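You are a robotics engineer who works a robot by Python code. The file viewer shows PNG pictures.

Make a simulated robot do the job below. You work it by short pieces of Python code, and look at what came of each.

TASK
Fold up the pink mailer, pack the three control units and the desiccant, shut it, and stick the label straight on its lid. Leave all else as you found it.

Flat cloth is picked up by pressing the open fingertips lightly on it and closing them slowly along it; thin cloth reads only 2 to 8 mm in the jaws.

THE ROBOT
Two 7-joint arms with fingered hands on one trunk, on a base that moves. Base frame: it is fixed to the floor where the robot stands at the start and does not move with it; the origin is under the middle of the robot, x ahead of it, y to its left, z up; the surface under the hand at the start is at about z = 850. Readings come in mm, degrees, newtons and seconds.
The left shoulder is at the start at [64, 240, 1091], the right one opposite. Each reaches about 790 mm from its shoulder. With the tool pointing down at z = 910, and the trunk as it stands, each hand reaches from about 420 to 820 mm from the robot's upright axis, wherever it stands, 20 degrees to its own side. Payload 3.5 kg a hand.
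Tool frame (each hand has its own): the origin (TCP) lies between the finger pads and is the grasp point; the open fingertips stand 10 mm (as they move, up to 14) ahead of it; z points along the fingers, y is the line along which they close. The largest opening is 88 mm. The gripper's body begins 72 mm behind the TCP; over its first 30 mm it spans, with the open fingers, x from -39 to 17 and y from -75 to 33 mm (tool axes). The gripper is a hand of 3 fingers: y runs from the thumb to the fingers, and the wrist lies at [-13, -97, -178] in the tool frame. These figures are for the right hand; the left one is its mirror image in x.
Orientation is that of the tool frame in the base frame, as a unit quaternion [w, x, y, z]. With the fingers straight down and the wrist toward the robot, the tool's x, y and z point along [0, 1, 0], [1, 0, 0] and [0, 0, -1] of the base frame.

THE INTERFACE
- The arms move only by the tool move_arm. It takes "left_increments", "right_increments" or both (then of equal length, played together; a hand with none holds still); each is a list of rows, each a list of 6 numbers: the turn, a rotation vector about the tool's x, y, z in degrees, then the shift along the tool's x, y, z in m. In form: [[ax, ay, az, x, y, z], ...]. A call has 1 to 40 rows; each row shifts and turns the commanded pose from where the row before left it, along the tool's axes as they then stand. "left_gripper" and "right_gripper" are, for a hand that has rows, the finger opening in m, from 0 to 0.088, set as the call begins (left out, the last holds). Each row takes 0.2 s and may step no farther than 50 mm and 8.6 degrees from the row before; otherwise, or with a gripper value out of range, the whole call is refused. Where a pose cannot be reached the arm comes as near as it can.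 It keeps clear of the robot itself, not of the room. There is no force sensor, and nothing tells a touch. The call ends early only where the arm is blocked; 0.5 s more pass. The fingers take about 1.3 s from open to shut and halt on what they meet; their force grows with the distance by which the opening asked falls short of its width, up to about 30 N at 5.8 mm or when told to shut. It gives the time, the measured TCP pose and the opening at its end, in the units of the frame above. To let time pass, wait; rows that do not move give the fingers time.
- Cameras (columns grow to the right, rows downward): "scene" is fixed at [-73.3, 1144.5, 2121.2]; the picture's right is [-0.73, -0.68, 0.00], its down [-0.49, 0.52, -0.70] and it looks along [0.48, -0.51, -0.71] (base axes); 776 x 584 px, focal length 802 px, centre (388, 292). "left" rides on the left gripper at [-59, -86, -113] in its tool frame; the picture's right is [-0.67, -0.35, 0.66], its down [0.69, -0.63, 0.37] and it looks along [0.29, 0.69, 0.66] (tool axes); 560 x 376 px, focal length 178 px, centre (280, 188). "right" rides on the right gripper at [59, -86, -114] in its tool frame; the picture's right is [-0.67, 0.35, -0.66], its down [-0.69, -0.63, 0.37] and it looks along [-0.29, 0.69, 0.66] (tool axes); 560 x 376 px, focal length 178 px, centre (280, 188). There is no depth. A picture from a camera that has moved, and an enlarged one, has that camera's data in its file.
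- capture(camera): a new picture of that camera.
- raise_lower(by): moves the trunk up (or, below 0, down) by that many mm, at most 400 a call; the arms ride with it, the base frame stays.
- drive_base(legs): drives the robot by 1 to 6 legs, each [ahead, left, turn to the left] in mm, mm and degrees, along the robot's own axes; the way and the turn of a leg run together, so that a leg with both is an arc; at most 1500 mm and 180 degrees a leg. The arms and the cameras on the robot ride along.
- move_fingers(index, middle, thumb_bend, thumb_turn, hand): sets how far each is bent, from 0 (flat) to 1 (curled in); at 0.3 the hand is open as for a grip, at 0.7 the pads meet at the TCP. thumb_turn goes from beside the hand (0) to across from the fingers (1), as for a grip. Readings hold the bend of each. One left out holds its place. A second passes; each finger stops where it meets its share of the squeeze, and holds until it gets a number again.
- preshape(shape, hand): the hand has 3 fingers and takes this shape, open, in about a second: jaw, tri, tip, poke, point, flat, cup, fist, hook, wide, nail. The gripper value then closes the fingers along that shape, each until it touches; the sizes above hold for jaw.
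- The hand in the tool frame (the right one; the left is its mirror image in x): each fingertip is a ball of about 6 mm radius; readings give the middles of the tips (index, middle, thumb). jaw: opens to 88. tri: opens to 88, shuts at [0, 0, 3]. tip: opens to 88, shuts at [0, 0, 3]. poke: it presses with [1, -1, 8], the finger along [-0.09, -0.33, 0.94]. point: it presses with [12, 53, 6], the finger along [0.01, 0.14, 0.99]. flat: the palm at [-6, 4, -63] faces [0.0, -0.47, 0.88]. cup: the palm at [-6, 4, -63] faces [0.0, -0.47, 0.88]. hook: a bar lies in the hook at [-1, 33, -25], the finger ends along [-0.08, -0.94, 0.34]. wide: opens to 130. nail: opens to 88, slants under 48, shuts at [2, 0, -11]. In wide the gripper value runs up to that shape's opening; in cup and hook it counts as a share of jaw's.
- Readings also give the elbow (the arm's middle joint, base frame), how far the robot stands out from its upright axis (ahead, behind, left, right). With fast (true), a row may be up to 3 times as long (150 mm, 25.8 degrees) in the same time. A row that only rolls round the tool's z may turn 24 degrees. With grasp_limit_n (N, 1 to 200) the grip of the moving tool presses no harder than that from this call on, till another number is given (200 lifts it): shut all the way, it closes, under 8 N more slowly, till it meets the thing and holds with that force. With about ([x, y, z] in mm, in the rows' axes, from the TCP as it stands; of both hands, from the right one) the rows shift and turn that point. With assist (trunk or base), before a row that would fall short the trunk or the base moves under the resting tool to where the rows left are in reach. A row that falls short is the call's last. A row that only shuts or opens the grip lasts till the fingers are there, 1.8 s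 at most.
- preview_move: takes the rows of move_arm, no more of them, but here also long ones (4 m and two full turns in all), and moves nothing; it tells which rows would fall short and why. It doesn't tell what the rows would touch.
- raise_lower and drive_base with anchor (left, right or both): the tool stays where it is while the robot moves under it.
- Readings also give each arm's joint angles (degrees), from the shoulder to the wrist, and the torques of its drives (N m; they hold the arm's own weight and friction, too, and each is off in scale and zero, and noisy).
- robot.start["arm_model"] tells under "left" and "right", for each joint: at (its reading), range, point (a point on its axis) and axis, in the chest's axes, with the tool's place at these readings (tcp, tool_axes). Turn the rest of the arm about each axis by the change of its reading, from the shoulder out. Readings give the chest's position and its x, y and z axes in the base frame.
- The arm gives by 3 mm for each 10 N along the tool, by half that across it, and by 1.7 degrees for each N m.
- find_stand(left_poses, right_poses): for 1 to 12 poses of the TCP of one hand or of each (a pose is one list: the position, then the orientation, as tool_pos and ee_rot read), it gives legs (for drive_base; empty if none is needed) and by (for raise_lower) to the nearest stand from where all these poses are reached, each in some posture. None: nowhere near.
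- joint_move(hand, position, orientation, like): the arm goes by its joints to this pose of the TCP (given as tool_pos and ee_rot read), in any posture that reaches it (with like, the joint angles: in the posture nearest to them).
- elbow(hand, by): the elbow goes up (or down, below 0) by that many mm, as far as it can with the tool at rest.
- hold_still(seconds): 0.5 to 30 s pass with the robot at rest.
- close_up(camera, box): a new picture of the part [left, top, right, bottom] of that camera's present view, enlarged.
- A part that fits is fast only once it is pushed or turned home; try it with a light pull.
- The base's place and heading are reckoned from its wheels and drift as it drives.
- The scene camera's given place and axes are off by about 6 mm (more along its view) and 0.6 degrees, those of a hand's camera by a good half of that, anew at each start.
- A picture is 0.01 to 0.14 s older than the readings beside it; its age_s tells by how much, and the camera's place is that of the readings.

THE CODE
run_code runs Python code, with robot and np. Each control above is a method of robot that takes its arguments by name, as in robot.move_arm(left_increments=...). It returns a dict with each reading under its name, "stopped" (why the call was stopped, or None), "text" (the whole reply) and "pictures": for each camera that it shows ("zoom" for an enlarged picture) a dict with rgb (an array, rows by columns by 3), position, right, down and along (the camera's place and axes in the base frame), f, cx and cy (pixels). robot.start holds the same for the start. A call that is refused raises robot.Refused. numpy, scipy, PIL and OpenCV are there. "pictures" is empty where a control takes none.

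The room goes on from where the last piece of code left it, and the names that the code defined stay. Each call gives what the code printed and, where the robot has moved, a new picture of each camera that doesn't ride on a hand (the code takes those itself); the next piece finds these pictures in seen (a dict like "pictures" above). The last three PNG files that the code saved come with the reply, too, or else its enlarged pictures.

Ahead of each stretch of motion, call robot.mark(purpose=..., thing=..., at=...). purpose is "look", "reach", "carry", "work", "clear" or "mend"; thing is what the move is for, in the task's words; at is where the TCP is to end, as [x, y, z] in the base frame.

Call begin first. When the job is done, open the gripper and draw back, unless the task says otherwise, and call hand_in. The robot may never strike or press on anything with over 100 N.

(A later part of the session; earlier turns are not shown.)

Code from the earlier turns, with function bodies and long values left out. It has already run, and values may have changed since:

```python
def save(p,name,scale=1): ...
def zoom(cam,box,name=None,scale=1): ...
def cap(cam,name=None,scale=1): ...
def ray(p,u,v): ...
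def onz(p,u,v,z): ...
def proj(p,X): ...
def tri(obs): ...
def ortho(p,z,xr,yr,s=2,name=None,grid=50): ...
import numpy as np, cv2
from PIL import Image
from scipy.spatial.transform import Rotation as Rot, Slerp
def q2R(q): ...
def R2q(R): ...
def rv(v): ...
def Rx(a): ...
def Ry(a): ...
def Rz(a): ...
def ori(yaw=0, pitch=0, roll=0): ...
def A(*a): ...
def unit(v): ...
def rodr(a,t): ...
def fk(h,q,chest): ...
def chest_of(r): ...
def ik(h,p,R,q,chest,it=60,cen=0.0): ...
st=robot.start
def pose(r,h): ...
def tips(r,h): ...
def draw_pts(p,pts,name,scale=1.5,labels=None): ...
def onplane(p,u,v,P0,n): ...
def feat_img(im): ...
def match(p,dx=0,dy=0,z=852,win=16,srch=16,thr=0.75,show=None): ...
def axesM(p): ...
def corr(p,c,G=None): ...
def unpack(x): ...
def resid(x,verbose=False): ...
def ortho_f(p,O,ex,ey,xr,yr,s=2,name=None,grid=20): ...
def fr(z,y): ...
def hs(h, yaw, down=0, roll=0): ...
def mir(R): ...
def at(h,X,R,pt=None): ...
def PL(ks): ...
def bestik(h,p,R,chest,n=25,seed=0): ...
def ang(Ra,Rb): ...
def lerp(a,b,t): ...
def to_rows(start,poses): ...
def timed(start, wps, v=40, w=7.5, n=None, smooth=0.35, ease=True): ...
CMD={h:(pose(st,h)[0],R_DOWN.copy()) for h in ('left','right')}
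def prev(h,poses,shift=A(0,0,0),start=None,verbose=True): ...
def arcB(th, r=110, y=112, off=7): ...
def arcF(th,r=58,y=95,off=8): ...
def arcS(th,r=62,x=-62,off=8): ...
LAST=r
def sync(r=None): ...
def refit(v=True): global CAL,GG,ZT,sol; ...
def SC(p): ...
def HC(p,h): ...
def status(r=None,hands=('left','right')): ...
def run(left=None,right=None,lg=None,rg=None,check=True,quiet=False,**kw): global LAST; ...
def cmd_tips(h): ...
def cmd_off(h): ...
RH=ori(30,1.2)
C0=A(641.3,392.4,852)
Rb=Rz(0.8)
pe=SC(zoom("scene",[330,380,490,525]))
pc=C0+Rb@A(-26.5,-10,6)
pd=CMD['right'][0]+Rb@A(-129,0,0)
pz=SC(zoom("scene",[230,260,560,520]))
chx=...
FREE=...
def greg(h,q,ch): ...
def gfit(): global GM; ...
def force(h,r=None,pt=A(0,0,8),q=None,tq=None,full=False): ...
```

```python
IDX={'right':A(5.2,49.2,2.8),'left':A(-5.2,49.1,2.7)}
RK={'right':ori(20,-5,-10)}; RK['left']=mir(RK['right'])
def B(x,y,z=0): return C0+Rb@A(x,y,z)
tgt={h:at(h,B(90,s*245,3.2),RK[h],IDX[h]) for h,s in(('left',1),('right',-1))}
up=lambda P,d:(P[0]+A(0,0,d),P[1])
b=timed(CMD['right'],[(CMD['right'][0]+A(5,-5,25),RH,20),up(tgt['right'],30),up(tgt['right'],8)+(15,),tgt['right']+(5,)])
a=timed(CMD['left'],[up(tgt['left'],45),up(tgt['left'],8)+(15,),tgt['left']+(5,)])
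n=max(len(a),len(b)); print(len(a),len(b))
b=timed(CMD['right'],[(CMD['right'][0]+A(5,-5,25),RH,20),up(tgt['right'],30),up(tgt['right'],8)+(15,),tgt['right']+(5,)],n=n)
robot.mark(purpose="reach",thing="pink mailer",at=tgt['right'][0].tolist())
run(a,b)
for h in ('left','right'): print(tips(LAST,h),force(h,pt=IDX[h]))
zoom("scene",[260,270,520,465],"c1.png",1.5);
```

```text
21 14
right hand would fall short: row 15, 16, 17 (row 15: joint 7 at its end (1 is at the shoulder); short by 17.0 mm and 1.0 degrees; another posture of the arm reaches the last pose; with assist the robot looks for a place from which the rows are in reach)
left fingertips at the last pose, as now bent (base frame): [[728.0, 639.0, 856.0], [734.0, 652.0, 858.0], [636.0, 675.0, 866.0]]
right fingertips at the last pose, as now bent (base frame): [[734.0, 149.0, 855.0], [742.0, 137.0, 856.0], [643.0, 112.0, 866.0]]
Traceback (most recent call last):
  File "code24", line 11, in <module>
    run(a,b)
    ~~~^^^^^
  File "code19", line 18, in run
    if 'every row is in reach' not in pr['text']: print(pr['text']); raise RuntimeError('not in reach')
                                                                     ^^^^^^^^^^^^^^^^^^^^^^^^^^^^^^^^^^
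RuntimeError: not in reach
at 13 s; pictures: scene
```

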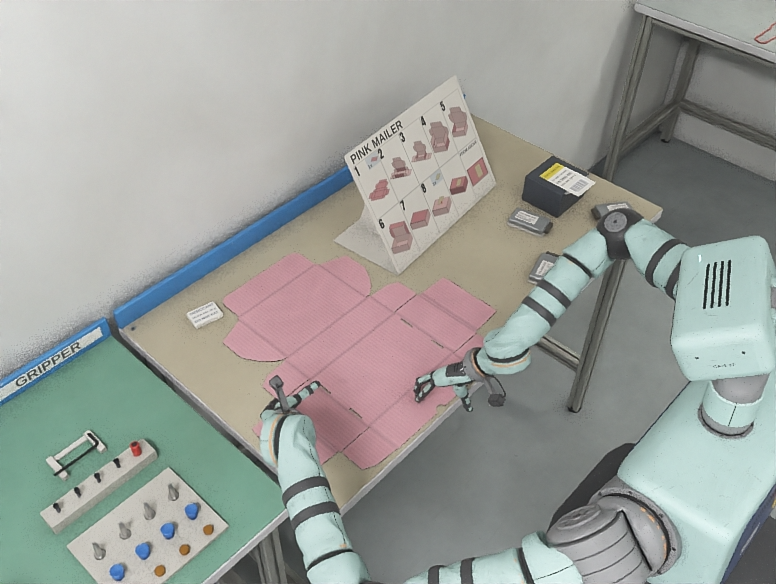

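```python
def sim(h,poses,q=None,every=3,chest=None,pr=True):
    q=np.array(LAST[h+'_joint angles'] if q is None else q,float); ch=chest or chest_of(LAST); out=[]
    for i,P in enumerate(poses):
        q,e,ea,pts=ik(h,P[0],P[1],q,ch,3,0.05); q,e,ea,pts=ik(h,P[0],P[1],q,ch,20,0); out.append((q.copy(),pts))
        if pr and (i%every==0 or i==len(poses)-1 or e>1): print(i,q.round(),'elb',pts[3].round(),'ERR %.0f'%e if e>1 else '')
    return out
def ok(h,wps):
    t=robot.preview_move(**{h+'_increments':to_rows(CMD[h],wps)})['text']; return t.split('\n')[0][:150]
for yaw in (35,45,55):
    RK={'right':ori(yaw,-5,-10)}; RK['left']=mir(RK['right'])
    tgt={h:at(h,B(90,s*245,3.2),RK[h],IDX[h]) for h,s in(('left',1),('right',-1))}
    print('yaw',yaw)
    for h in ('right','left'):
        w=[up(CMD[h],25),up(tgt[h],30),tgt[h],(tgt[h][0]-A(138,0,0),RK[h])]
        print(h,ok(h,w)); sim(h,timed(CMD[h],w),every=4)
```

```text
yaw 35
right right hand would fall short: row 2, 3, 4 (row 2: joint 7 at its end (1 is at the shoulder); short by 104.0 mm and 4.0 degrees; another posture of the 
0 [  90.   37. -105.  102. -156.   51. -108.] elb [ 354.   81. 1205.] 
4 [  95.   45. -114.   87. -126.   29. -133.] elb [ 342.   48. 1239.] 
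7 [  91.   46. -113.   67.  -90.   26. -170.] elb [ 340.   40. 1221.] ERR 6
8 [  87.   46. -106.   60.  -90.   30. -170.] elb [ 338.   35. 1202.] ERR 14
9 [  82.   45.  -99.   52.  -90.   33. -170.] elb [ 337.   37. 1181.] ERR 20
10 [  81.   45. -100.   52.  -90.   31. -170.] elb [ 335.   34. 1174.] ERR 20
11 [  85.   49. -111.   63.  -90.   24. -170.] elb [ 331.   20. 1199.] ERR 12
12 [  92.   52. -122.   73.  -90.   17. -170.] elb [ 326.   12. 1231.] ERR 4
14 [  90.   61. -117.   90. -120.   22. -152.] elb [ 299.  -29. 1238.] 
left every row is in reach
0 [ 45.  54. -28.  85.  92. -61. 119.] elb [ 233.  839. 1084.] 
4 [ 51.  49. -28.  71.  97. -69.  86.] elb [ 262.  815. 1090.] 
8 [ 58.  43. -29.  57.  95. -74.  53.] elb [ 291.  781. 1098.] 
12 [ 63.  37. -31.  45.  89. -73.  22.] elb [ 314.  747. 1107.] 
16 [ 66.  33. -33.  37.  81. -67.  -7.] elb [ 325.  720. 1109.] 
20 [ 48.  43. -36.  71.  74. -68.   5.] elb [ 261.  791. 1057.] 
22 [ 39.  50. -35.  89.  71. -70.  15.] elb [ 218.  830. 1051.] 
yaw 45
right right hand would fall short: row 2, 3 (row 2: the arm is stretched; short by 5.0 mm and 0.0 degrees; another posture of the arm reaches the last pose;
0 [  90.   38. -105.  102. -156.   50. -109.] elb [ 354.   81. 1205.] 
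4 [  97.   45. -118.   86. -120.   23. -137.] elb [ 343.   53. 1247.] 
6 [  93.   47. -115.   73.  -90.   22. -170.] elb [ 339.   39. 1230.] ERR 6
7 [  88.   48. -106.   67.  -90.   27. -170.] elb [ 335.   27. 1209.] ERR 15
8 [  82.   48.  -96.   59.  -90.   33. -170.] elb [ 332.   23. 1186.] ERR 24
9 [  78.   45.  -87.   50.  -90.   37. -170.] elb [ 331.   28. 1165.] ERR 32
10 [  76.   45.  -87.   49.  -90.   35. -170.] elb [ 329.   26. 1156.] ERR 33
11 [  79.   50.  -98.   61.  -90.   28. -170.] elb [ 321.    6. 1178.] ERR 26
12 [  88.   55. -116.   74.  -97.   17. -170.] elb [ 316.   -6. 1221.] ERR 8
13 [  97.   55. -132.   83.  -90.    7. -170.] elb [ 318.    2. 1255.] ERR 6
14 [ 100.   56. -136.   86.  -90.    4. -170.] elb [ 316.    1. 1266.] ERR 3
left left hand would fall short: row 3 (row 3: the arm is stretched; short by 25.0 mm and 0.0 degrees; another posture of the arm reaches the last pose; wi
0 [ 45.  54. -28.  85.  92. -61. 119.] elb [ 233.  839. 1084.] 
4 [ 51.  49. -27.  70.  98. -69.  83.] elb [ 261.  814. 1087.] 
8 [ 57.  42. -26.  54.  98. -75.  48.] elb [ 292.  778. 1095.] 
12 [ 65.  36. -25.  38.  93. -75.  13.] elb [ 319.  739. 1111.] 
16 [ 71.  29. -26.  22.  87. -70. -23.] elb [ 339.  698. 1130.] 
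18 [ 75.  25. -26.  11.  86. -64. -43.] elb [ 347.  674. 1141.] ERR 1
20 [ 56.  34. -28.  47.  81. -69. -24.] elb [ 299.  742. 1070.] 
23 [ 38.  47. -28.  85.  78. -73.  -3.] elb [ 218.  819. 1037.] 
yaw 55
right right hand would fall short: row 2, 3 (row 2: the arm is stretched; short by 29.0 mm and 2.0 degrees; another posture of the arm reaches the last pose
0 [  90.   38. -105.  102. -156.   50. -109.] elb [ 354.   81. 1205.] 
4 [ 100.   43. -124.   84. -110.   15. -142.] elb [ 346.   64. 1259.] 
5 [  95.   46. -118.   78.  -90.   18. -170.] elb [ 341.   45. 1239.] ERR 3
6 [  90.   48. -109.   73.  -90.   23. -170.] elb [ 335.   28. 1219.] ERR 13
7 [  83.   49.  -97.   66.  -90.   30. -170.] elb [ 329.   17. 1191.] ERR 25
8 [  77.   47.  -83.   55.  -90.   38. -170.] elb [ 327.   19. 1165.] ERR 35
9 [  73.   43.  -73.   44.  -90.   43. -170.] elb [ 328.   30. 1146.] ERR 45
10 [  71.   43.  -71.   42.  -90.   42. -170.] elb [ 326.   31. 1135.] ERR 48
11 [  71.   49.  -79.   54.  -90.   38. -170.] elb [ 314.    3. 1147.] ERR 41
12 [  77.   57.  -96.   71.  -90.   27. -170.] elb [ 304.  -22. 1184.] ERR 33
13 [ 101.   47. -145.   72. -148.  -21. -101.] elb [ 335.   36. 1260.] ERR 5
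14 [ 102.   50. -145.   79. -147.  -16. -107.] elb [ 327.   24. 1269.] 
left left hand would fall short: row 2, 3 (row 2: the arm is stretched; short by 48.0 mm and 41.0 degrees; another posture of the arm reaches the last pose
0 [ 45.  54. -28.  85.  92. -61. 119.] elb [ 233.  839. 1084.] 
4 [ 50.  48. -26.  70. 100. -68.  81.] elb [ 260.  813. 1084.] 
8 [ 58.  41. -23.  51. 101. -76.  43.] elb [ 294.  773. 1094.] 
12 [ 68.  33. -20.  28.  97. -78.   4.] elb [ 329.  724. 1125.] 
14 [ 76.  29. -20.  11.  95. -75. -20.] elb [ 346.  693. 1154.] ERR 2
15 [ 75.  29. -22.  11.  95. -73. -27.] elb [ 346.  690. 1153.] ERR 4
16 [ 75.  28. -25.  11.  96. -71. -34.] elb [ 346.  687. 1151.] ERR 6
17 [ 75.  28. -29.  11.  97. -70. -41.] elb [ 347.  685. 1149.] ERR 8
18 [ 75.  28. -33.  11.  99. -68. -48.] elb [ 346.  682. 1146.] ERR 9
19 [ 75.  28. -38.  11. 103. -65. -54.] elb [ 346.  681. 1140.] ERR 11
20 [ 73.  27. -42.  11. 106. -63. -58.] elb [ 343.  680. 1130.] ERR 10
24 [ 47.  55. -45.  79.  94. -61. -19.] elb [ 236.  837. 1085.]
at 13 s; pictures: scene
```

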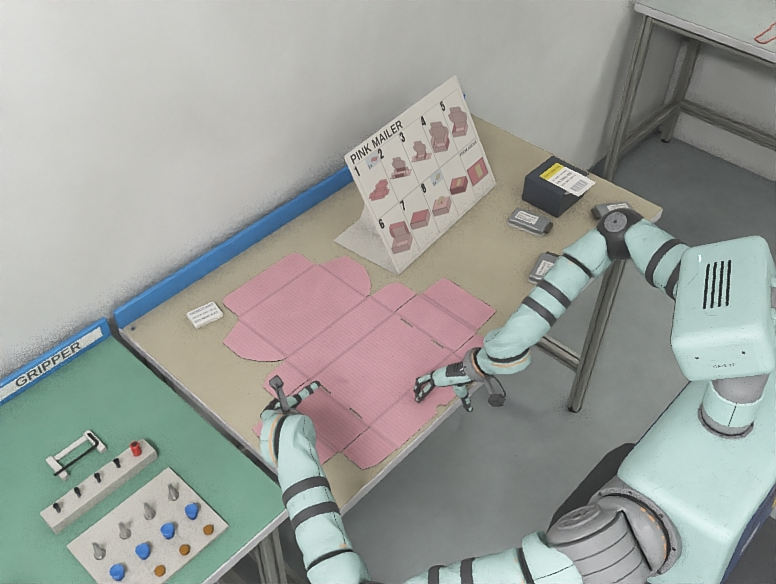

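```python
RK={'right':ori(22,-5,-10)}; RK['left']=mir(RK['right'])
tgt={h:at(h,B(90,s*245,3.2),RK[h],IDX[h]) for h,s in(('left',1),('right',-1))}
ch=chest_of(LAST)
liftR=(CMD['right'][0]+A(20,-40,110),ori(28,0,-3))
o=sim('right',timed(CMD['right'],[up(CMD['right'],25),liftR]),every=2); qa=o[-1][0]
print(ok('right',[up(CMD['right'],25),liftR]))
endR=(A(590,165,985),RK['right'])
qb,e,ea,pts=ik('right',*endR,[50,48,-30,80,95,-75,40],ch); print(qb,e,pts[3])
for t in np.linspace(0,1,11):
    q=qa+(qb-qa)*t; p,R,pts,_=fk('right',q,ch); print(p.round(),'fing',(p+R@A(0,55,5)).round(),'thumb',(p+R@A(0,-55,5)).round(),'wrist',pts[5].round(),'elb',pts[3].round())
sim('right',timed(endR,[up(tgt['right'],30),tgt['right'],(tgt['right'][0]-A(138,0,0),RK['right'])]),q=qb);
```

```text
0 [  90.   37. -105.  102. -156.   51. -108.] elb [ 354.   82. 1204.] 
2 [  98.   43. -106.  106. -147.   51. -112.] elb [ 348.   68. 1254.] 
4 [ 104.   47. -107.  108. -139.   51. -117.] elb [ 337.   57. 1289.] 
every row is in reach
[ 60.   51.8 -43.6  91.4  78.7 -88.8  46.8] 0.002778579112433059 [ 287.4  -26.3 1123.9]
[506. 340. 968.] fing [555. 366. 963.] thumb [458. 314. 963.] wrist [ 422.  292. 1146.] elb [ 337.   57. 1289.]
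[468. 404. 984.] fing [518. 421. 970.] thumb [414. 391. 990.] wrist [ 429.  294. 1150.] elb [ 339.   49. 1270.]
[ 457.  458. 1037.] fing [ 503.  470. 1009.] thumb [ 407.  454. 1060.] wrist [ 437.  294. 1154.] elb [ 339.   42. 1252.]
[ 482.  482. 1107.] fing [ 517.  497. 1068.] thumb [ 444.  477. 1148.] wrist [ 446.  289. 1159.] elb [ 337.   34. 1234.]
[ 535.  467. 1169.] fing [ 558.  492. 1126.] thumb [ 515.  451. 1218.] wrist [ 455.  281. 1164.] elb [ 334.   26. 1217.]
[ 600.  417. 1201.] fing [ 613.  455. 1163.] thumb [ 593.  383. 1244.] wrist [ 465.  269. 1167.] elb [ 330.   17. 1200.]
[ 655.  345. 1192.] fing [ 667.  394. 1169.] thumb [ 652.  297. 1219.] wrist [ 476.  253. 1171.] elb [ 324.    9. 1183.]
[ 683.  272. 1148.] fing [ 703.  323. 1140.] thumb [ 672.  218. 1156.] wrist [ 485.  233. 1173.] elb [ 317.    0. 1167.]
[ 677.  214. 1086.] fing [ 711.  258. 1088.] thumb [ 651.  166. 1080.] wrist [ 494.  209. 1173.] elb [ 308.   -9. 1152.]
[ 643.  179. 1026.] fing [ 688.  210. 1027.] thumb [ 601.  144. 1018.] wrist [ 502.  183. 1172.] elb [ 298.  -17. 1138.]
[590. 165. 985.] fing [641. 184. 975.] thumb [539. 144. 985.] wrist [ 507.  153. 1170.] elb [ 287.  -26. 1124.]
0 [ 60.  50. -44.  87.  77. -86.  43.] elb [ 291.  -19. 1119.] 
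3 [ 64.  36. -44.  49.  71. -66.  15.] elb [ 322.   49. 1101.] 
6 [ 51.  45. -44.  76.  66. -69.  30.] elb [ 272.  -12. 1069.] 
8 [ 43.  53. -44.  93.  64. -73.  41.] elb [ 235.  -49. 1066.]
at 13 s; pictures: scene
```

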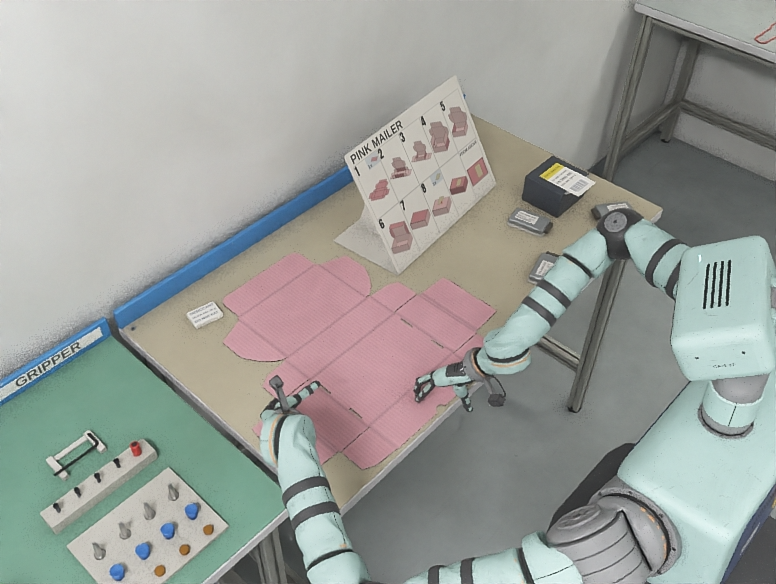

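```python
a=timed(CMD['left'],[up(tgt['left'],28)]); 
b=timed(CMD['right'],[up(CMD['right'],25),liftR],v=20,n=len(a))
robot.mark(purpose="reach",thing="pink mailer",at=tgt['right'][0].tolist())
run(a,b)
def logfree(*hs_):
    for h in hs_: FREE.append((h,LAST[h+'_joint angles'],chest_of(LAST),LAST[h+'_joint torques']))
    gfit()
logfree('left','right')
endR=(A(620,145,965),RK['right'])
qb=ik('right',*endR,[55,45,-35,75,85,-75,30],chest_of(LAST))[0]; print(qb)
try:
    LAST=robot.joint_move(hand='right',position=endR[0].tolist(),orientation=R2q(endR[1]),like=[float(v) for v in qb]); CMD['right']=endR; status(); print(cmd_off('right'),cmd_off('left'))
except robot.Refused as e: print('refused',e)
```

```text
t 17.0 rows 17
left pos [686.9 658.9 891.8] err [ 2.7 -1.6  0.8] rot [-0.1 -0.1  0. ] open 87.8 q [ 65.  35. -46.  47.  73. -64.  12.] elb [ 317.  732. 1106.]
right pos [505.1 339.2 967.7] err [-0.9 -1.  -0.3] rot [0.  0.2 0.2] open 87.1 q [ 103.   48. -105.  109. -140.   52. -119.] elb [ 333.   50. 1285.]
[ 59.8  48.3 -41.8  81.2  76.2 -84.   37.4]
left pos [685.7 660.  891.2] err [ 1.5 -0.5  0.2] rot [-0.1 -0.1  0.2] open 87.8 q [ 65.  35. -46.  47.  73. -64.  12.] elb [ 317.  732. 1106.]
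right pos [620.2 144.6 964.6] err [ 0.2 -0.4 -0.4] rot [ 0.1  0.  -0.2] open 87.1 q [ 60.  49. -42.  82.  76. -83.  38.] elb [ 292.  -17. 1115.]
[[ 0.2  0.1  0.9]
 [ 0.3 -0.4 -0.4]
 [ 0.4 -0.2 -0.2]] [[ 0.1  0.4  0.8]
 [-0.4 -0.5 -0. ]
 [ 0.9 -0.3 -0.4]]
at 21 s; pictures: scene
```

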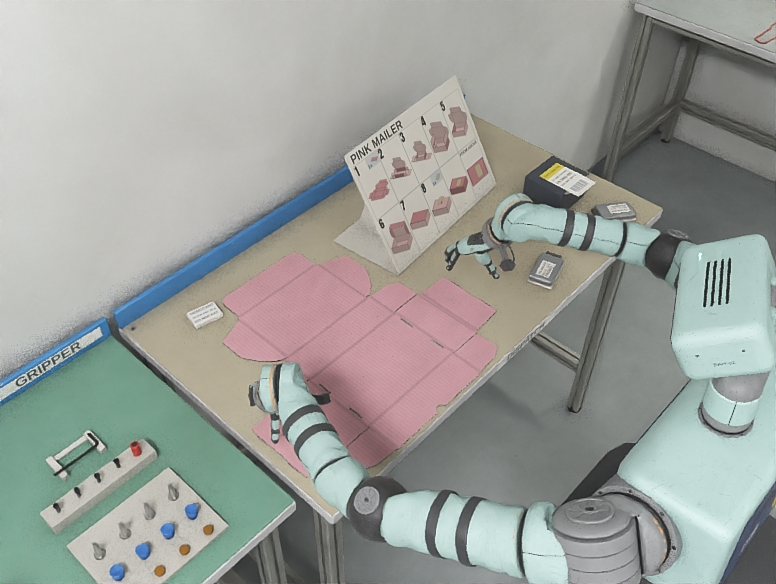

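```python
logfree('right')
b=timed(CMD['right'],[up(tgt['right'],28),up(tgt['right'],7)+(15,),tgt['right']+(5,)])
a=timed(CMD['left'],[up(tgt['left'],7)+(10,),tgt['left']+(5,)],n=len(b))
run(a,b)
for h in ('left','right'): print(tips(LAST,h)[0],force(h,pt=IDX[h]))
robot.mark(purpose="work",thing="pink mailer",at=(tgt['right'][0]+Rb@A(-138,0,0)).tolist())
w={h:timed(CMD[h],[(tgt[h][0]+Rb@A(-35,0,0),RK[h],8)]) for h in tgt}
run(w['left'],w['right'])
for h in ('left','right'): print(tips(LAST,h)[0],force(h,pt=IDX[h]))
pz=SC(zoom("scene",[230,260,560,520])); ortho(pz,852,(330,930),(80,720),2,"o0.png");
```

```text
t 23.3 rows 7
left pos [684.7 660.4 863.3] err [ 0.5 -0.1  0.3] rot [-0.1 -0.1  0.2] open 87.8 q [ 64.  33. -46.  42.  71. -59.   9.] elb [ 318.  720. 1096.]
right pos [691.5 126.5 861.8] err [ 0.5 -0.3 -1.3] rot [ 0.1  0.  -0.2] open 87.6 q [ 64.  32. -43.  40.  70. -59.   8.] elb [ 321.   72. 1097.]
[728.4 638.7 855.6] [-0.3 -0.2  0.8]
[735.3 148.2 854. ] [-0.3  0.1  1. ]
t 25.0 rows 6
left pos [649.1 659.2 863.2] err [-0.1 -0.8  0.2] rot [-0.1 -0.1  0.2] open 86.8 q [ 58.  40. -46.  61.  68. -64.  21.] elb [ 292.  763. 1078.]
right pos [656.3 126.7 862.4] err [ 0.3  0.4 -0.7] rot [ 0.1  0.  -0.2] open 85.7 q [ 57.  39. -44.  60.  67. -65.  20.] elb [ 298.   26. 1076.]
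[692.2 637.5 855.2] [ 1.5 -0.4 -0.1]
[700.1 148.4 854.6] [-0.4  0.5  1.5]
at 25 s; pictures: scene, o0.png
```

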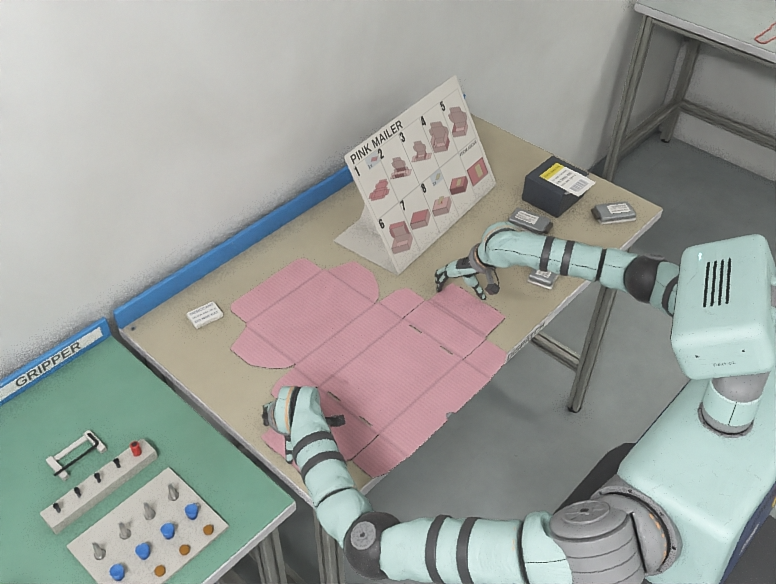

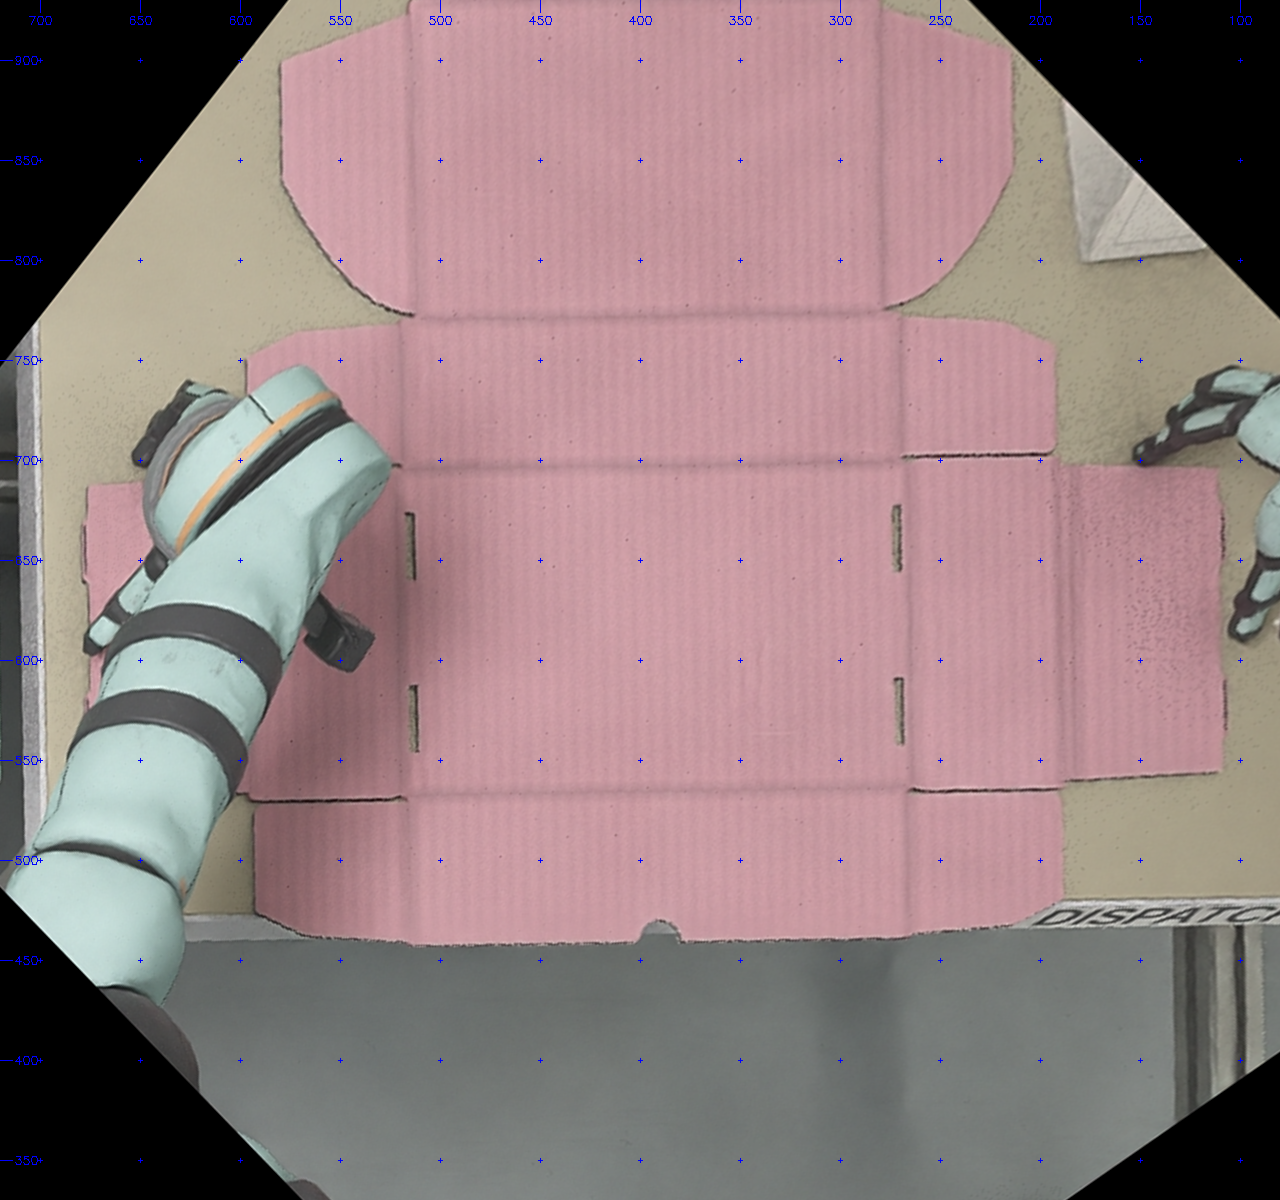

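```python
w={h:timed(CMD[h],[(CMD[h][0]+Rb@A(-104,0,0),RK[h],13)]) for h in tgt}
run(w['left'],w['right'])
for h in ('left','right'): print(tips(LAST,h)[0],force(h,pt=IDX[h]))
pz=SC(zoom("scene",[250,270,580,530])); ortho(pz,852,(330,930),(80,720),2,"o0.png");
```

```text
t 27.9 rows 9
left pos [545.8 657.9 863.5] err [ 0.6 -0.7  0.5] rot [-0.1 -0.2  0.2] open 85.9 q [ 44.  54. -46.  95.  64. -71.  42.] elb [ 226.  836. 1076.]
right pos [551.3 124.4 865.5] err [-0.7 -0.5  2.4] rot [ 0.1 -0.2 -0.2] open 84.1 q [ 42.  53. -42.  94.  64. -74.  40.] elb [ 230.  -50. 1064.]
[589.9 635.7 856.8] [ 0.1 -0.7  1.5]
[586.8 142.1 857.7] [0.4 0.6 3.7]
at 28 s; pictures: scene, o0.png
```

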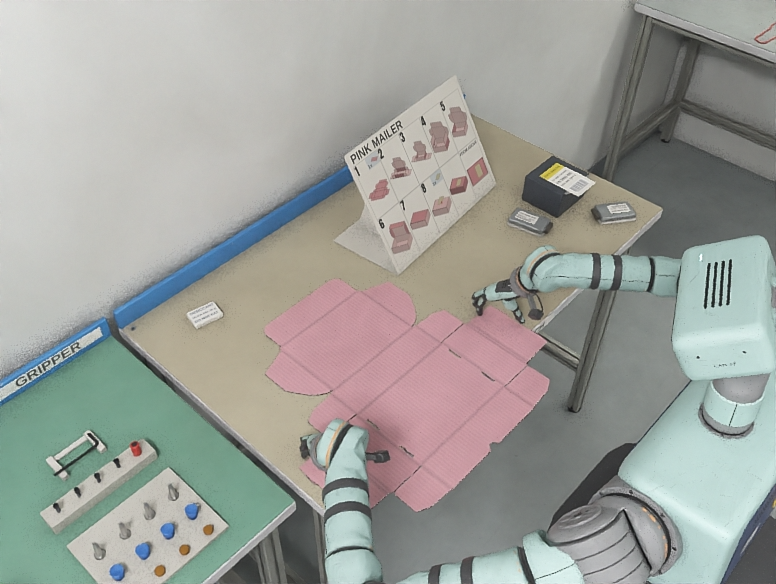

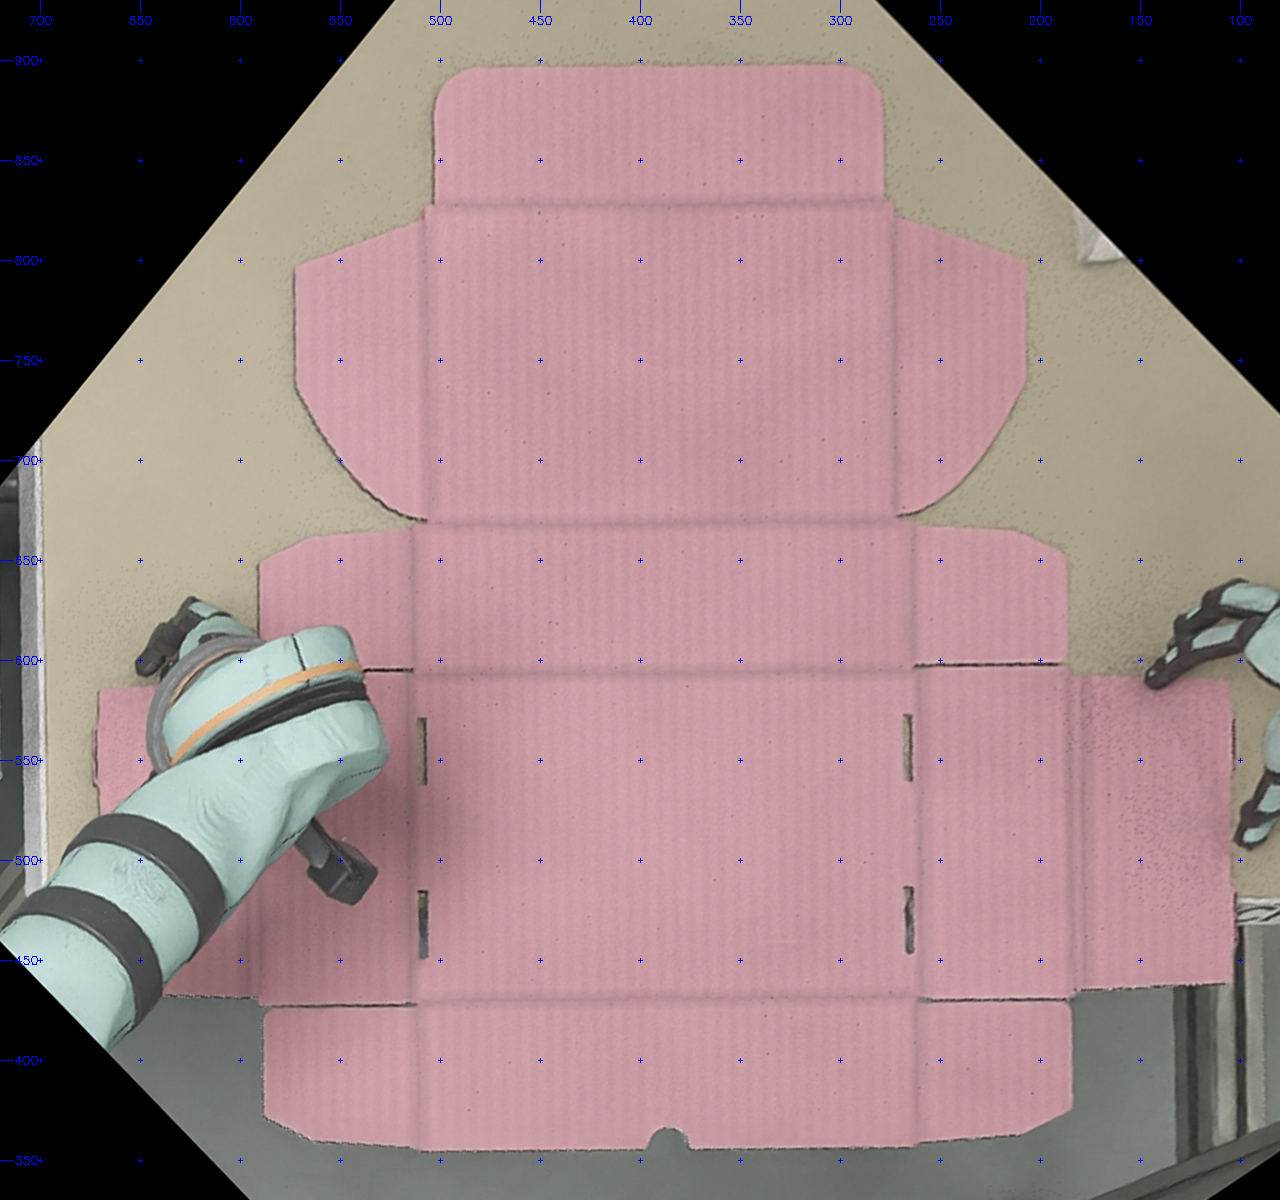

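```python
for h in ('left','right'): print(LAST[h+'_fingertips'],LAST[h+'_bend'],LAST[h+'_opening'])
lib3=r'''
ANG0=dict(front=0,back=0,lid=0,tuck=0,eFL=0,eFR=0,eBL=0,eBR=0,sL=0,tL=0,iL=0,sR=0,tR=0,iR=0,fL=0,fR=0)
def hingeT(P,axis,deg):
    R=rv(np.array(axis,float)*deg); T=np.eye(4); T[:3,:3]=R; T[:3,3]=np.array(P,float)-R@np.array(P,float); return T
def box_panels(C,Rb,a):
    a={**ANG0,**a}; T0=np.eye(4); T0[:3,:3]=Rb; T0[:3,3]=C; out={}
    def add(n,T,poly): out[n]=(T,np.array(poly,float))
    add('floor',T0,[(-81.7,-128),(81.7,-128),(81.7,128),(-81.7,128)])
    Tf=T0@hingeT((-81.7,0,0),(0,1,0),a['front']); add('front',Tf,[(-81.7,-125.3),(-81.7,125.3),(-156.5,125.3),(-156.5,-125.3)])
    Tb=T0@hingeT((81.7,0,0),(0,-1,0),a['back']); add('back',Tb,[(81.7,-125.3),(81.7,125.3),(156.5,125.3),(156.5,-125.3)])
    Tl=Tb@hingeT((156.5,0,0),(0,-1,0),a['lid']); add('lid',Tl,[(156.5,-117.3),(156.5,117.3),(316,117.3),(316,-117.3)])
    Tt=Tl@hingeT((316,0,0),(0,-1,0),a['tuck']); add('tuck',Tt,[(316,-112.3),(316,112.3),(368,112.3),(380,104),(385.5,92),(385.5,-92),(380,-104),(368,-112.3)])
    for s,n in ((1,'L'),(-1,'R')):
        for sx,m,T in((-1,'F',Tf),(1,'B',Tb)):
            add('e'+m+n,T@hingeT((0,s*125.3,0),(s,0,0),a['e'+m+n]),[(sx*84.5,s*125.3),(sx*84.5,s*198.5),(sx*88.5,s*202.5),(sx*139,s*202.5),(sx*151,s*178),(sx*154.5,s*125.3)])
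        T1=T0@hingeT((0,s*128,0),(s,0,0),a['s'+n]); add('s'+n,T1,[(-83,s*128),(83,s*128),(83,s*204),(-83,s*204)])
        T2=T1@hingeT((0,s*204,0),(s,0,0),a['t'+n]); add('t'+n,T2,[(-79,s*204),(79,s*204),(79,s*210),(-79,s*210)])
        T3=T2@hingeT((0,s*210,0),(s,0,0),a['i'+n]); add('i'+n,T3,[(-79,s*210),(79,s*210),(76,s*283),(-76,s*283)])
        add('f'+n,Tl@hingeT((0,s*117.3,0),(s,0,0),a['f'+n]),[(158.5,s*117.3),(165,s*137),(175,s*150),(198,s*167),(225,s*183),(287,s*183),(310,s*117.3)])
    return out
def ppt(pan,n,x,y,z=0): return (pan[n][0]@np.array([x,y,z,1.]))[:3]
def poly3(pan,n): return np.array([ppt(pan,n,x,y) for x,y in pan[n][1]])
def dist_panel(X,T,poly):
    L=(X-T[:3,3])@T[:3,:3]; q=L[:,:2]; a=poly; b=np.roll(poly,-1,0); e=b-a
    d=q[:,None,:]-a[None]; t=np.clip((d*e).sum(2)/(e*e).sum(1),0,1); de=np.linalg.norm(d-t[...,None]*e,axis=2).min(1)
    cr=e[None,:,0]*d[...,1]-e[None,:,1]*d[...,0]; inside=(cr>=0).all(1)|(cr<=0).all(1)
    return np.hypot(np.where(inside,0,de),L[:,2]+0.8)-0.8
def chain(pts,rs,name,step=4):
    out=[]
    for k in range(len(pts)-1):
        a,b=np.array(pts[k],float),np.array(pts[k+1],float); n=max(int(np.linalg.norm(b-a)/step),1)
        for t in np.linspace(0,1,n+1): out.append((a+(b-a)*t,rs[k]+(rs[k+1]-rs[k])*t,name+str(k)))
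    return out
def hand_spheres(h,op=88,tips_=None):
    u=op/88; I=lambda a,b:np.array(b,float)+(np.array(a,float)-np.array(b,float))*u
    ti,tm,tt=I((5.2,49.2,2.8),(5,6,3)),I((-9.3,50.3,3.1),(-9,6,3)),I((0.4,-50.2,0.9),(0,-7,3))
    S=chain([(10,24,-68),I((8,37,-34),(8,30,-30)),I((6,44,-13),(6,17,-11)),ti],[9,8,7,6],'idx')
    S+=chain([(-13,29,-72),I((-12,52,-36),(-12,42,-27)),I((-10,53,-13),(-10,22,-8)),tm],[9,8,7,6],'mid')
    S+=chain([(5,-23,-76),I((2,-37,-38),(2,-28,-36)),I((1,-45,-15),(1,-19,-13)),tt],[15,10,8,6],'thb')
    for x in (5,-12): S+=chain([(x,18,-72),(x-3,-40,-110)],[13,17],'palm',8)
    S+=chain([(-13,-52,-118),(-13,-62,-132)],[40,40],'flange',8)+chain([(-13,-85,-162),(-13,-100,-182)],[52,55],'wrist',12)
    S+=chain([(25,-70,-122),(66,-98,-127)],[8,8],'stalk',8)+[(A(66,-98,-127),19,'cam')]
    P=np.array([s[0] for s in S]); 
    if h=='left': P=P*A(-1,1,1)
    return P,np.array([s[1] for s in S],float),[s[2] for s in S]
def hand_world(h,P,op=88):
    S,r,nm=hand_spheres(h,op); return P[0]+S@P[1].T,r,nm
def table_dist(X):
    ex=476-0.0148*(X[:,1]-392)-2-X[:,0]; ez=np.maximum(X[:,2]-850.3,822-X[:,2]); ey=np.maximum(X[:,1]-703,-430-X[:,1])
    E=np.c_[ex,ey,ez]; return np.linalg.norm(np.maximum(E,0),axis=1)+np.minimum(E.max(1),0)
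def clear(h,P,pan,op=88,thr=6,other=None):
    X,r,nm=hand_world(h,P,op); res=[]
    for n,(T,poly) in pan.items():
        d=dist_panel(X,T,poly)-r; i=d.argmin()
        if d[i]<thr: res.append('%s:%s %.0f'%(n,nm[i],d[i]))
    d=table_dist(X)-r; i=d.argmin()
    if d[i]<thr: res.append('TABLE:%s %.0f'%(nm[i],d[i]))
    if other is not None:
        Y,r2,nm2=other; D=np.linalg.norm(X[:,None]-Y[None],axis=2)-r[:,None]-r2[None]; i,j=np.unravel_index(D.argmin(),D.shape)
        if D[i,j]<25: res.append('HAND:%s-%s %.0f'%(nm[i],nm2[j],D[i,j]))
    return res
def overlay(p,pan,name=None,scale=1.5,only=None,hands=(),pts=()):
    im=cv2.resize(p['rgb'],None,fx=scale,fy=scale,interpolation=cv2.INTER_CUBIC)
    for n in pan:
        if only and n not in only: continue
        Q=poly3(pan,n)
        if ((Q-p['position'])@p['along']).min()<10: continue
        uv=proj(p,Q)*scale-0.5; cv2.polylines(im,[np.round(uv*8).astype(np.int32)],True,(0,60,255),1,cv2.LINE_AA,3)
    for X,r,nm in hands:
        uv=proj(p,X)*scale; dd=(X-p['position'])@p['along']
        for k in range(0,len(X),2): cv2.circle(im,(int(uv[k,0]),int(uv[k,1])),int(r[k]*p['f']*scale/dd[k]),(255,255,0),1)
    for X in pts:
        uv=proj(p,X)*scale; cv2.drawMarker(im,(int(uv[0]),int(uv[1])),(255,0,0),cv2.MARKER_CROSS,10,1)
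    if name: Image.fromarray(im).save(name)
    return im
'''
open("lib3.py","w").write(lib3); exec(lib3)
C0=A(512.8,387.2,852); Rb=Rz(0.5)
overlay(pz,box_panels(C0,Rb,{}),"o0.png",hands=[hand_world(h,pose(LAST,h)) for h in ('left','right')])
zoom("scene",[460,250,560,330],"c1.png",1.5);
```

```text
[[-5.4, 49.5, 1.8], [9.3, 50.4, 3.3], [-0.5, -50.5, 0.8]] [0.31, 0.3, 0.3, 0.97] 85.9
[[4.6, 40.0, 3.8], [-8.8, 50.0, 2.9], [-0.2, -51.1, 1.2]] [0.38, 0.3, 0.3, 0.97] 84.1
at 28 s; pictures: o0.png, c1.png
```

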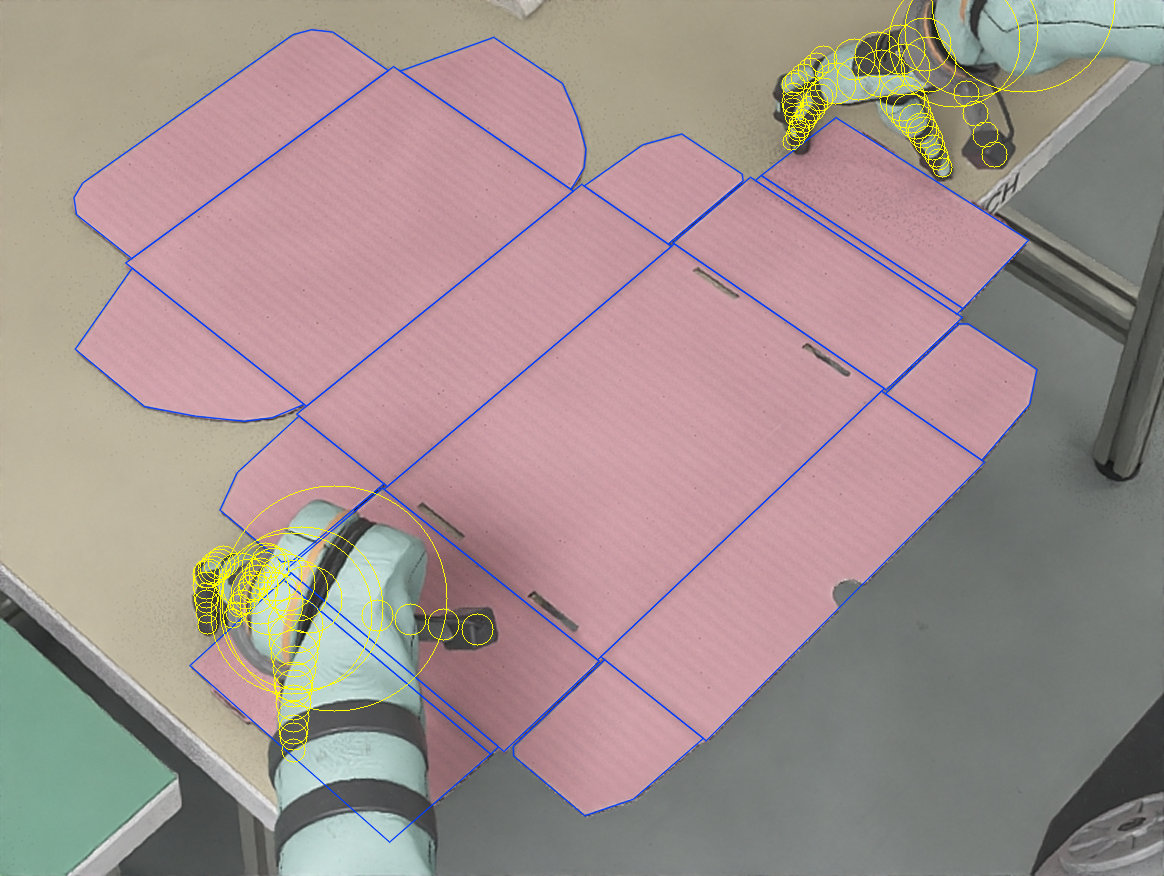

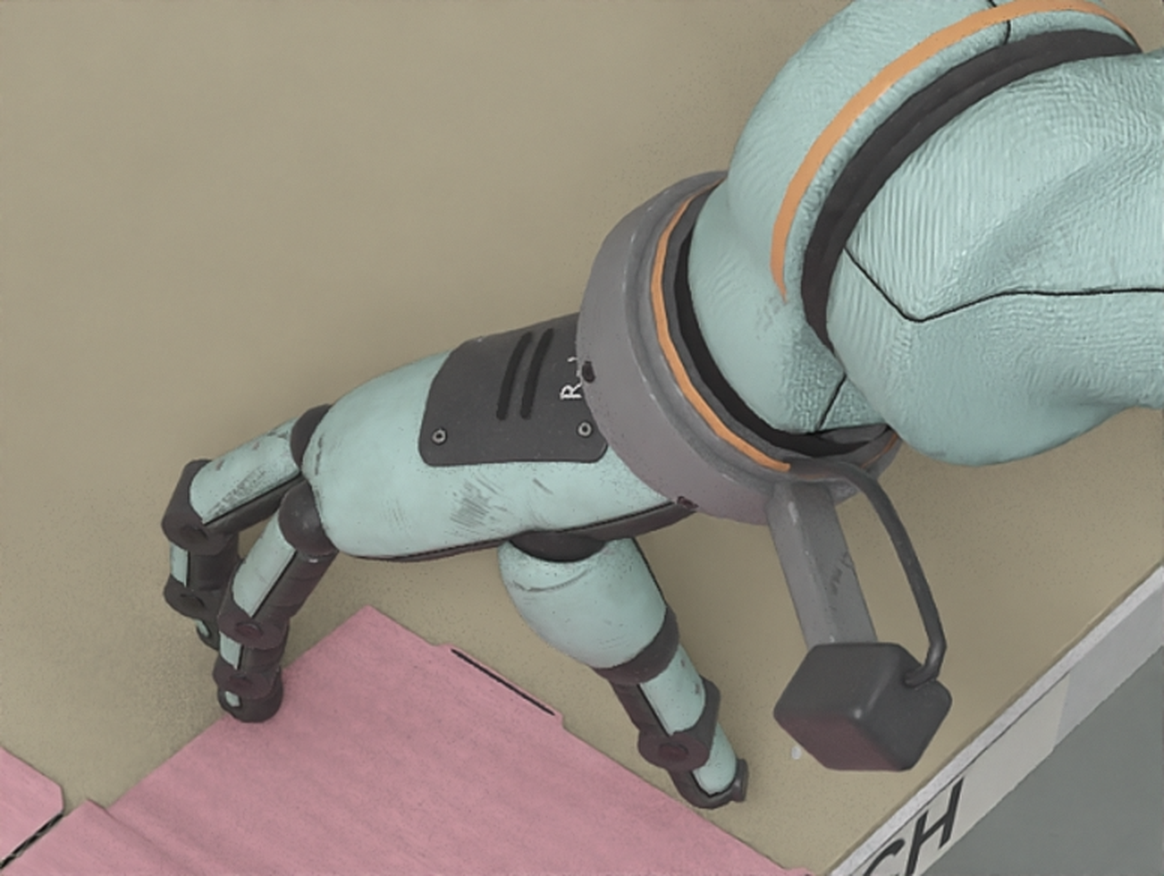

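```python
def chk(h,poses,pan,op=88,other=None,thr=6,every=1):
    for i,P in enumerate(poses):
        pn=pan[i] if isinstance(pan,list) else pan
        o=None if other is None else hand_world(other[0],other[1][min(i,len(other[1])-1)],other[2] if len(other)>2 else 88)
        c=clear(h,P,pn,op[i] if isinstance(op,list) else op,thr,o)
        if c and i%every==0: print(h,i,c)
pan0=box_panels(C0,Rb,{})
RH=ori(30,1.2)
hold=(B(-27,-12,7),RH)
wr=[up(CMD['right'],25)+(15,),up(hold,25),up(hold,7)+(12,),hold+(5,)]
SCP=hs('left',-72,10,-78)
pre=at('left',B(200,228,35),SCP)
wl=[up(CMD['left'],40)+(20,),at('left',B(150,255,110),hs('left',-55,35,5)),at('left',B(190,240,60),hs('left',-68,15,-55)),pre]
a=timed(CMD['left'],wl,w=8.2); b=timed(CMD['right'],wr); print(len(a),len(b))
chk('left',a,pan0,other=('right',b)); sim('left',a); print(ok('left',a))
E=A(475.5,387,850.3)
def tilt(P,deg):
    R=rv(-Rz(0.85)[:,1]*deg); return E+R@(P[0]-E),R@P[1]
sim('right',b+[tilt(hold,d) for d in (5,10,15)],every=4); print(ok('right',b+[tilt(hold,15)]))
Ct,Rt=tilt((C0,Rb),15); pan1=box_panels(Ct,Rt,{})
print(clear('left',pre,pan1,thr=30))
```

```text
24 13
0 [ 45.  55. -46.  95.  66. -72.  42.] elb [ 229.  837. 1079.] 
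3 [ 45.  57. -42.  97.  69. -70.  48.] elb [ 226.  845. 1089.] 
6 [ 40.  55. -35.  96.  65. -60.  60.] elb [ 212.  846. 1071.] 
9 [ 34.  50. -27.  96.  56. -52.  76.] elb [ 198.  834. 1038.] 
12 [ 30.  39. -17.  95.  44. -50.  92.] elb [189. 797. 993.] 
15 [ 36.  35. -13.  85.  58. -60. 102.] elb [ 220.  775. 1000.] 
18 [ 44.  31. -10.  70.  74. -70. 110.] elb [ 255.  752. 1019.] 
21 [ 57.  28.  -7.  42.  88. -80. 112.] elb [ 305.  719. 1067.] 
23 [ 72.  26.  -4.  11.  92. -81. 103.] elb [ 340.  686. 1132.] ERR 7
left hand would fall short: row 24 (row 24: the arm is stretched; short by 5.0 mm and 3.0 degrees; the last pose is in reach with the trunk moved by -
0 [ 43.  52. -42.  94.  65. -75.  41.] elb [ 233.  -51. 1064.] 
4 [ 46.  46. -45. 102.  63. -81.  52.] elb [ 251.  -23. 1052.] 
8 [ 49.  31. -51. 103.  55. -85.  63.] elb [ 275.   49. 1021.] 
12 [ 48.  29. -54. 100.  51. -80.  62.] elb [ 271.   61. 1010.] 
15 [ 41.  29. -56. 107.  28. -75.  65.] elb [244.  51. 987.] 
every row is in reach
['TABLE:mid1 28']
at 28 s; pictures: scene
```

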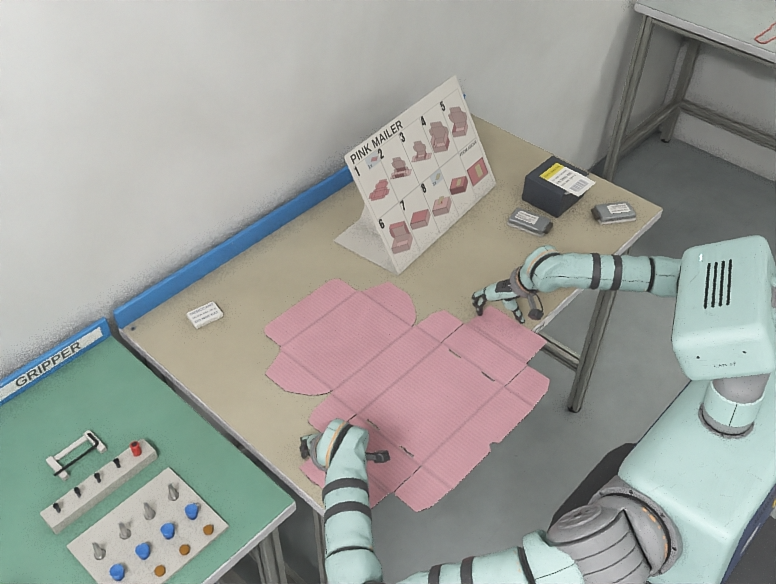

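```python
pan2=box_panels(C0,Rb,dict(back=14))
for yaw in (-60,-70,-78):
  for roll in (-40,-55,-70):
    R=hs('left',yaw,10,roll); P=at('left',B(197,130,16),R); P0=at('left',B(197,130,16)-R[:,2]*A(1,1,0)*75,R)
    q=ik('left',*P,[57,28,-7,42,88,-80,112],chest_of(LAST)); q0=ik('left',*P0,q[0],chest_of(LAST))
    print(yaw,roll,'q4',q[0][3].round(),q0[0][3].round(),round(q[1]),round(q0[1]),clear('left',P,pan1,thr=8),clear('left',P,pan2,thr=8))
```

```text
-60 -40 q4 66.0 78.0 0 0 ['eBL:palm0 -12', 'fL:idx0 8', 'TABLE:mid1 5'] ['eBL:mid0 1', 'fL:idx2 -7', 'TABLE:mid1 5']
-60 -55 q4 61.0 74.0 0 0 ['eBL:palm0 -12', 'fL:idx0 8', 'TABLE:mid1 6'] ['eBL:mid0 4', 'fL:idx1 -7', 'TABLE:mid1 6']
-60 -70 q4 51.0 65.0 0 0 ['eBL:palm0 -7', 'TABLE:mid1 8'] ['eBL:mid0 7', 'fL:idx1 -7', 'TABLE:mid1 8']
-70 -40 q4 60.0 67.0 0 0 ['eBL:palm0 -14', 'TABLE:mid1 5'] ['eBL:mid0 7', 'fL:idx2 -7', 'TABLE:mid1 5']
-70 -55 q4 53.0 61.0 0 0 ['eBL:palm0 -6', 'TABLE:mid1 6'] ['fL:idx1 -7', 'TABLE:mid1 6']
-70 -70 q4 38.0 49.0 0 0 ['eBL:palm0 2', 'TABLE:mid1 8'] ['fL:idx1 -7', 'TABLE:mid1 8']
-78 -40 q4 51.0 54.0 0 0 ['eBL:palm0 -7', 'TABLE:mid1 5'] ['lid:idx2 8', 'fL:idx1 -7', 'TABLE:mid1 5']
-78 -55 q4 43.0 46.0 0 0 ['eBL:palm0 3', 'TABLE:mid1 6'] ['fL:idx1 -8', 'TABLE:mid1 6']
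-78 -70 q4 11.0 4.0 1 7 ['TABLE:mid1 8'] ['fL:idx1 -7', 'TABLE:mid1 8']
at 28 s; pictures: none, as the robot has not moved
```

```python
SCP=hs('left',-71,10,-57)
pre=at('left',B(190,215,32),SCP)
wl=[up(CMD['left'],40)+(20,),at('left',B(145,250,100),hs('left',-55,35,5)),at('left',B(180,232,55),hs('left',-67,16,-42)),pre]
a=timed(CMD['left'],wl,w=8.2); b=timed(CMD['right'],wr,n=16)
chk('left',a,pan0,other=('right',b)); print(clear('left',pre,pan1,thr=25))
robot.mark(purpose="reach",thing="pink mailer",at=hold[0].tolist())
run(a,b,lg=88,rg=88)
print(tips(LAST,'right'),LAST['right_fingertips'],force('right'),LAST['left_fingertips'])
```

```text
['TABLE:mid1 22']
t 32.5 rows 21
left pos [678.  590.9 926.8] err [-0.4 -0.5  0.2] rot [-0.6 -0.3  0.1] open 87.3 q [ 48.  28. -11.  54.  88. -68. 105.] elb [ 274.  734. 1028.]
right pos [486.2 375.3 862.8] err [0.3 0.3 3.8] rot [ 0.  -0.1 -0. ] open 80.7 q [ 46.  28. -52. 101.  51. -82.  62.] elb [ 262.   64. 1009.]
[[526.  404.6 861.4]
 [533.3 391.9 859.8]
 [443.6 350.6 860.4]] [[5.5, 49.1, 2.5], [-9.2, 49.0, 4.1], [-0.1, -49.3, 1.3]] [-1.3 -0.2  5.2] [[-5.5, 48.1, 1.9], [9.3, 50.4, 3.3], [-0.5, -50.5, 0.8]]
at 33 s; pictures: scene
```

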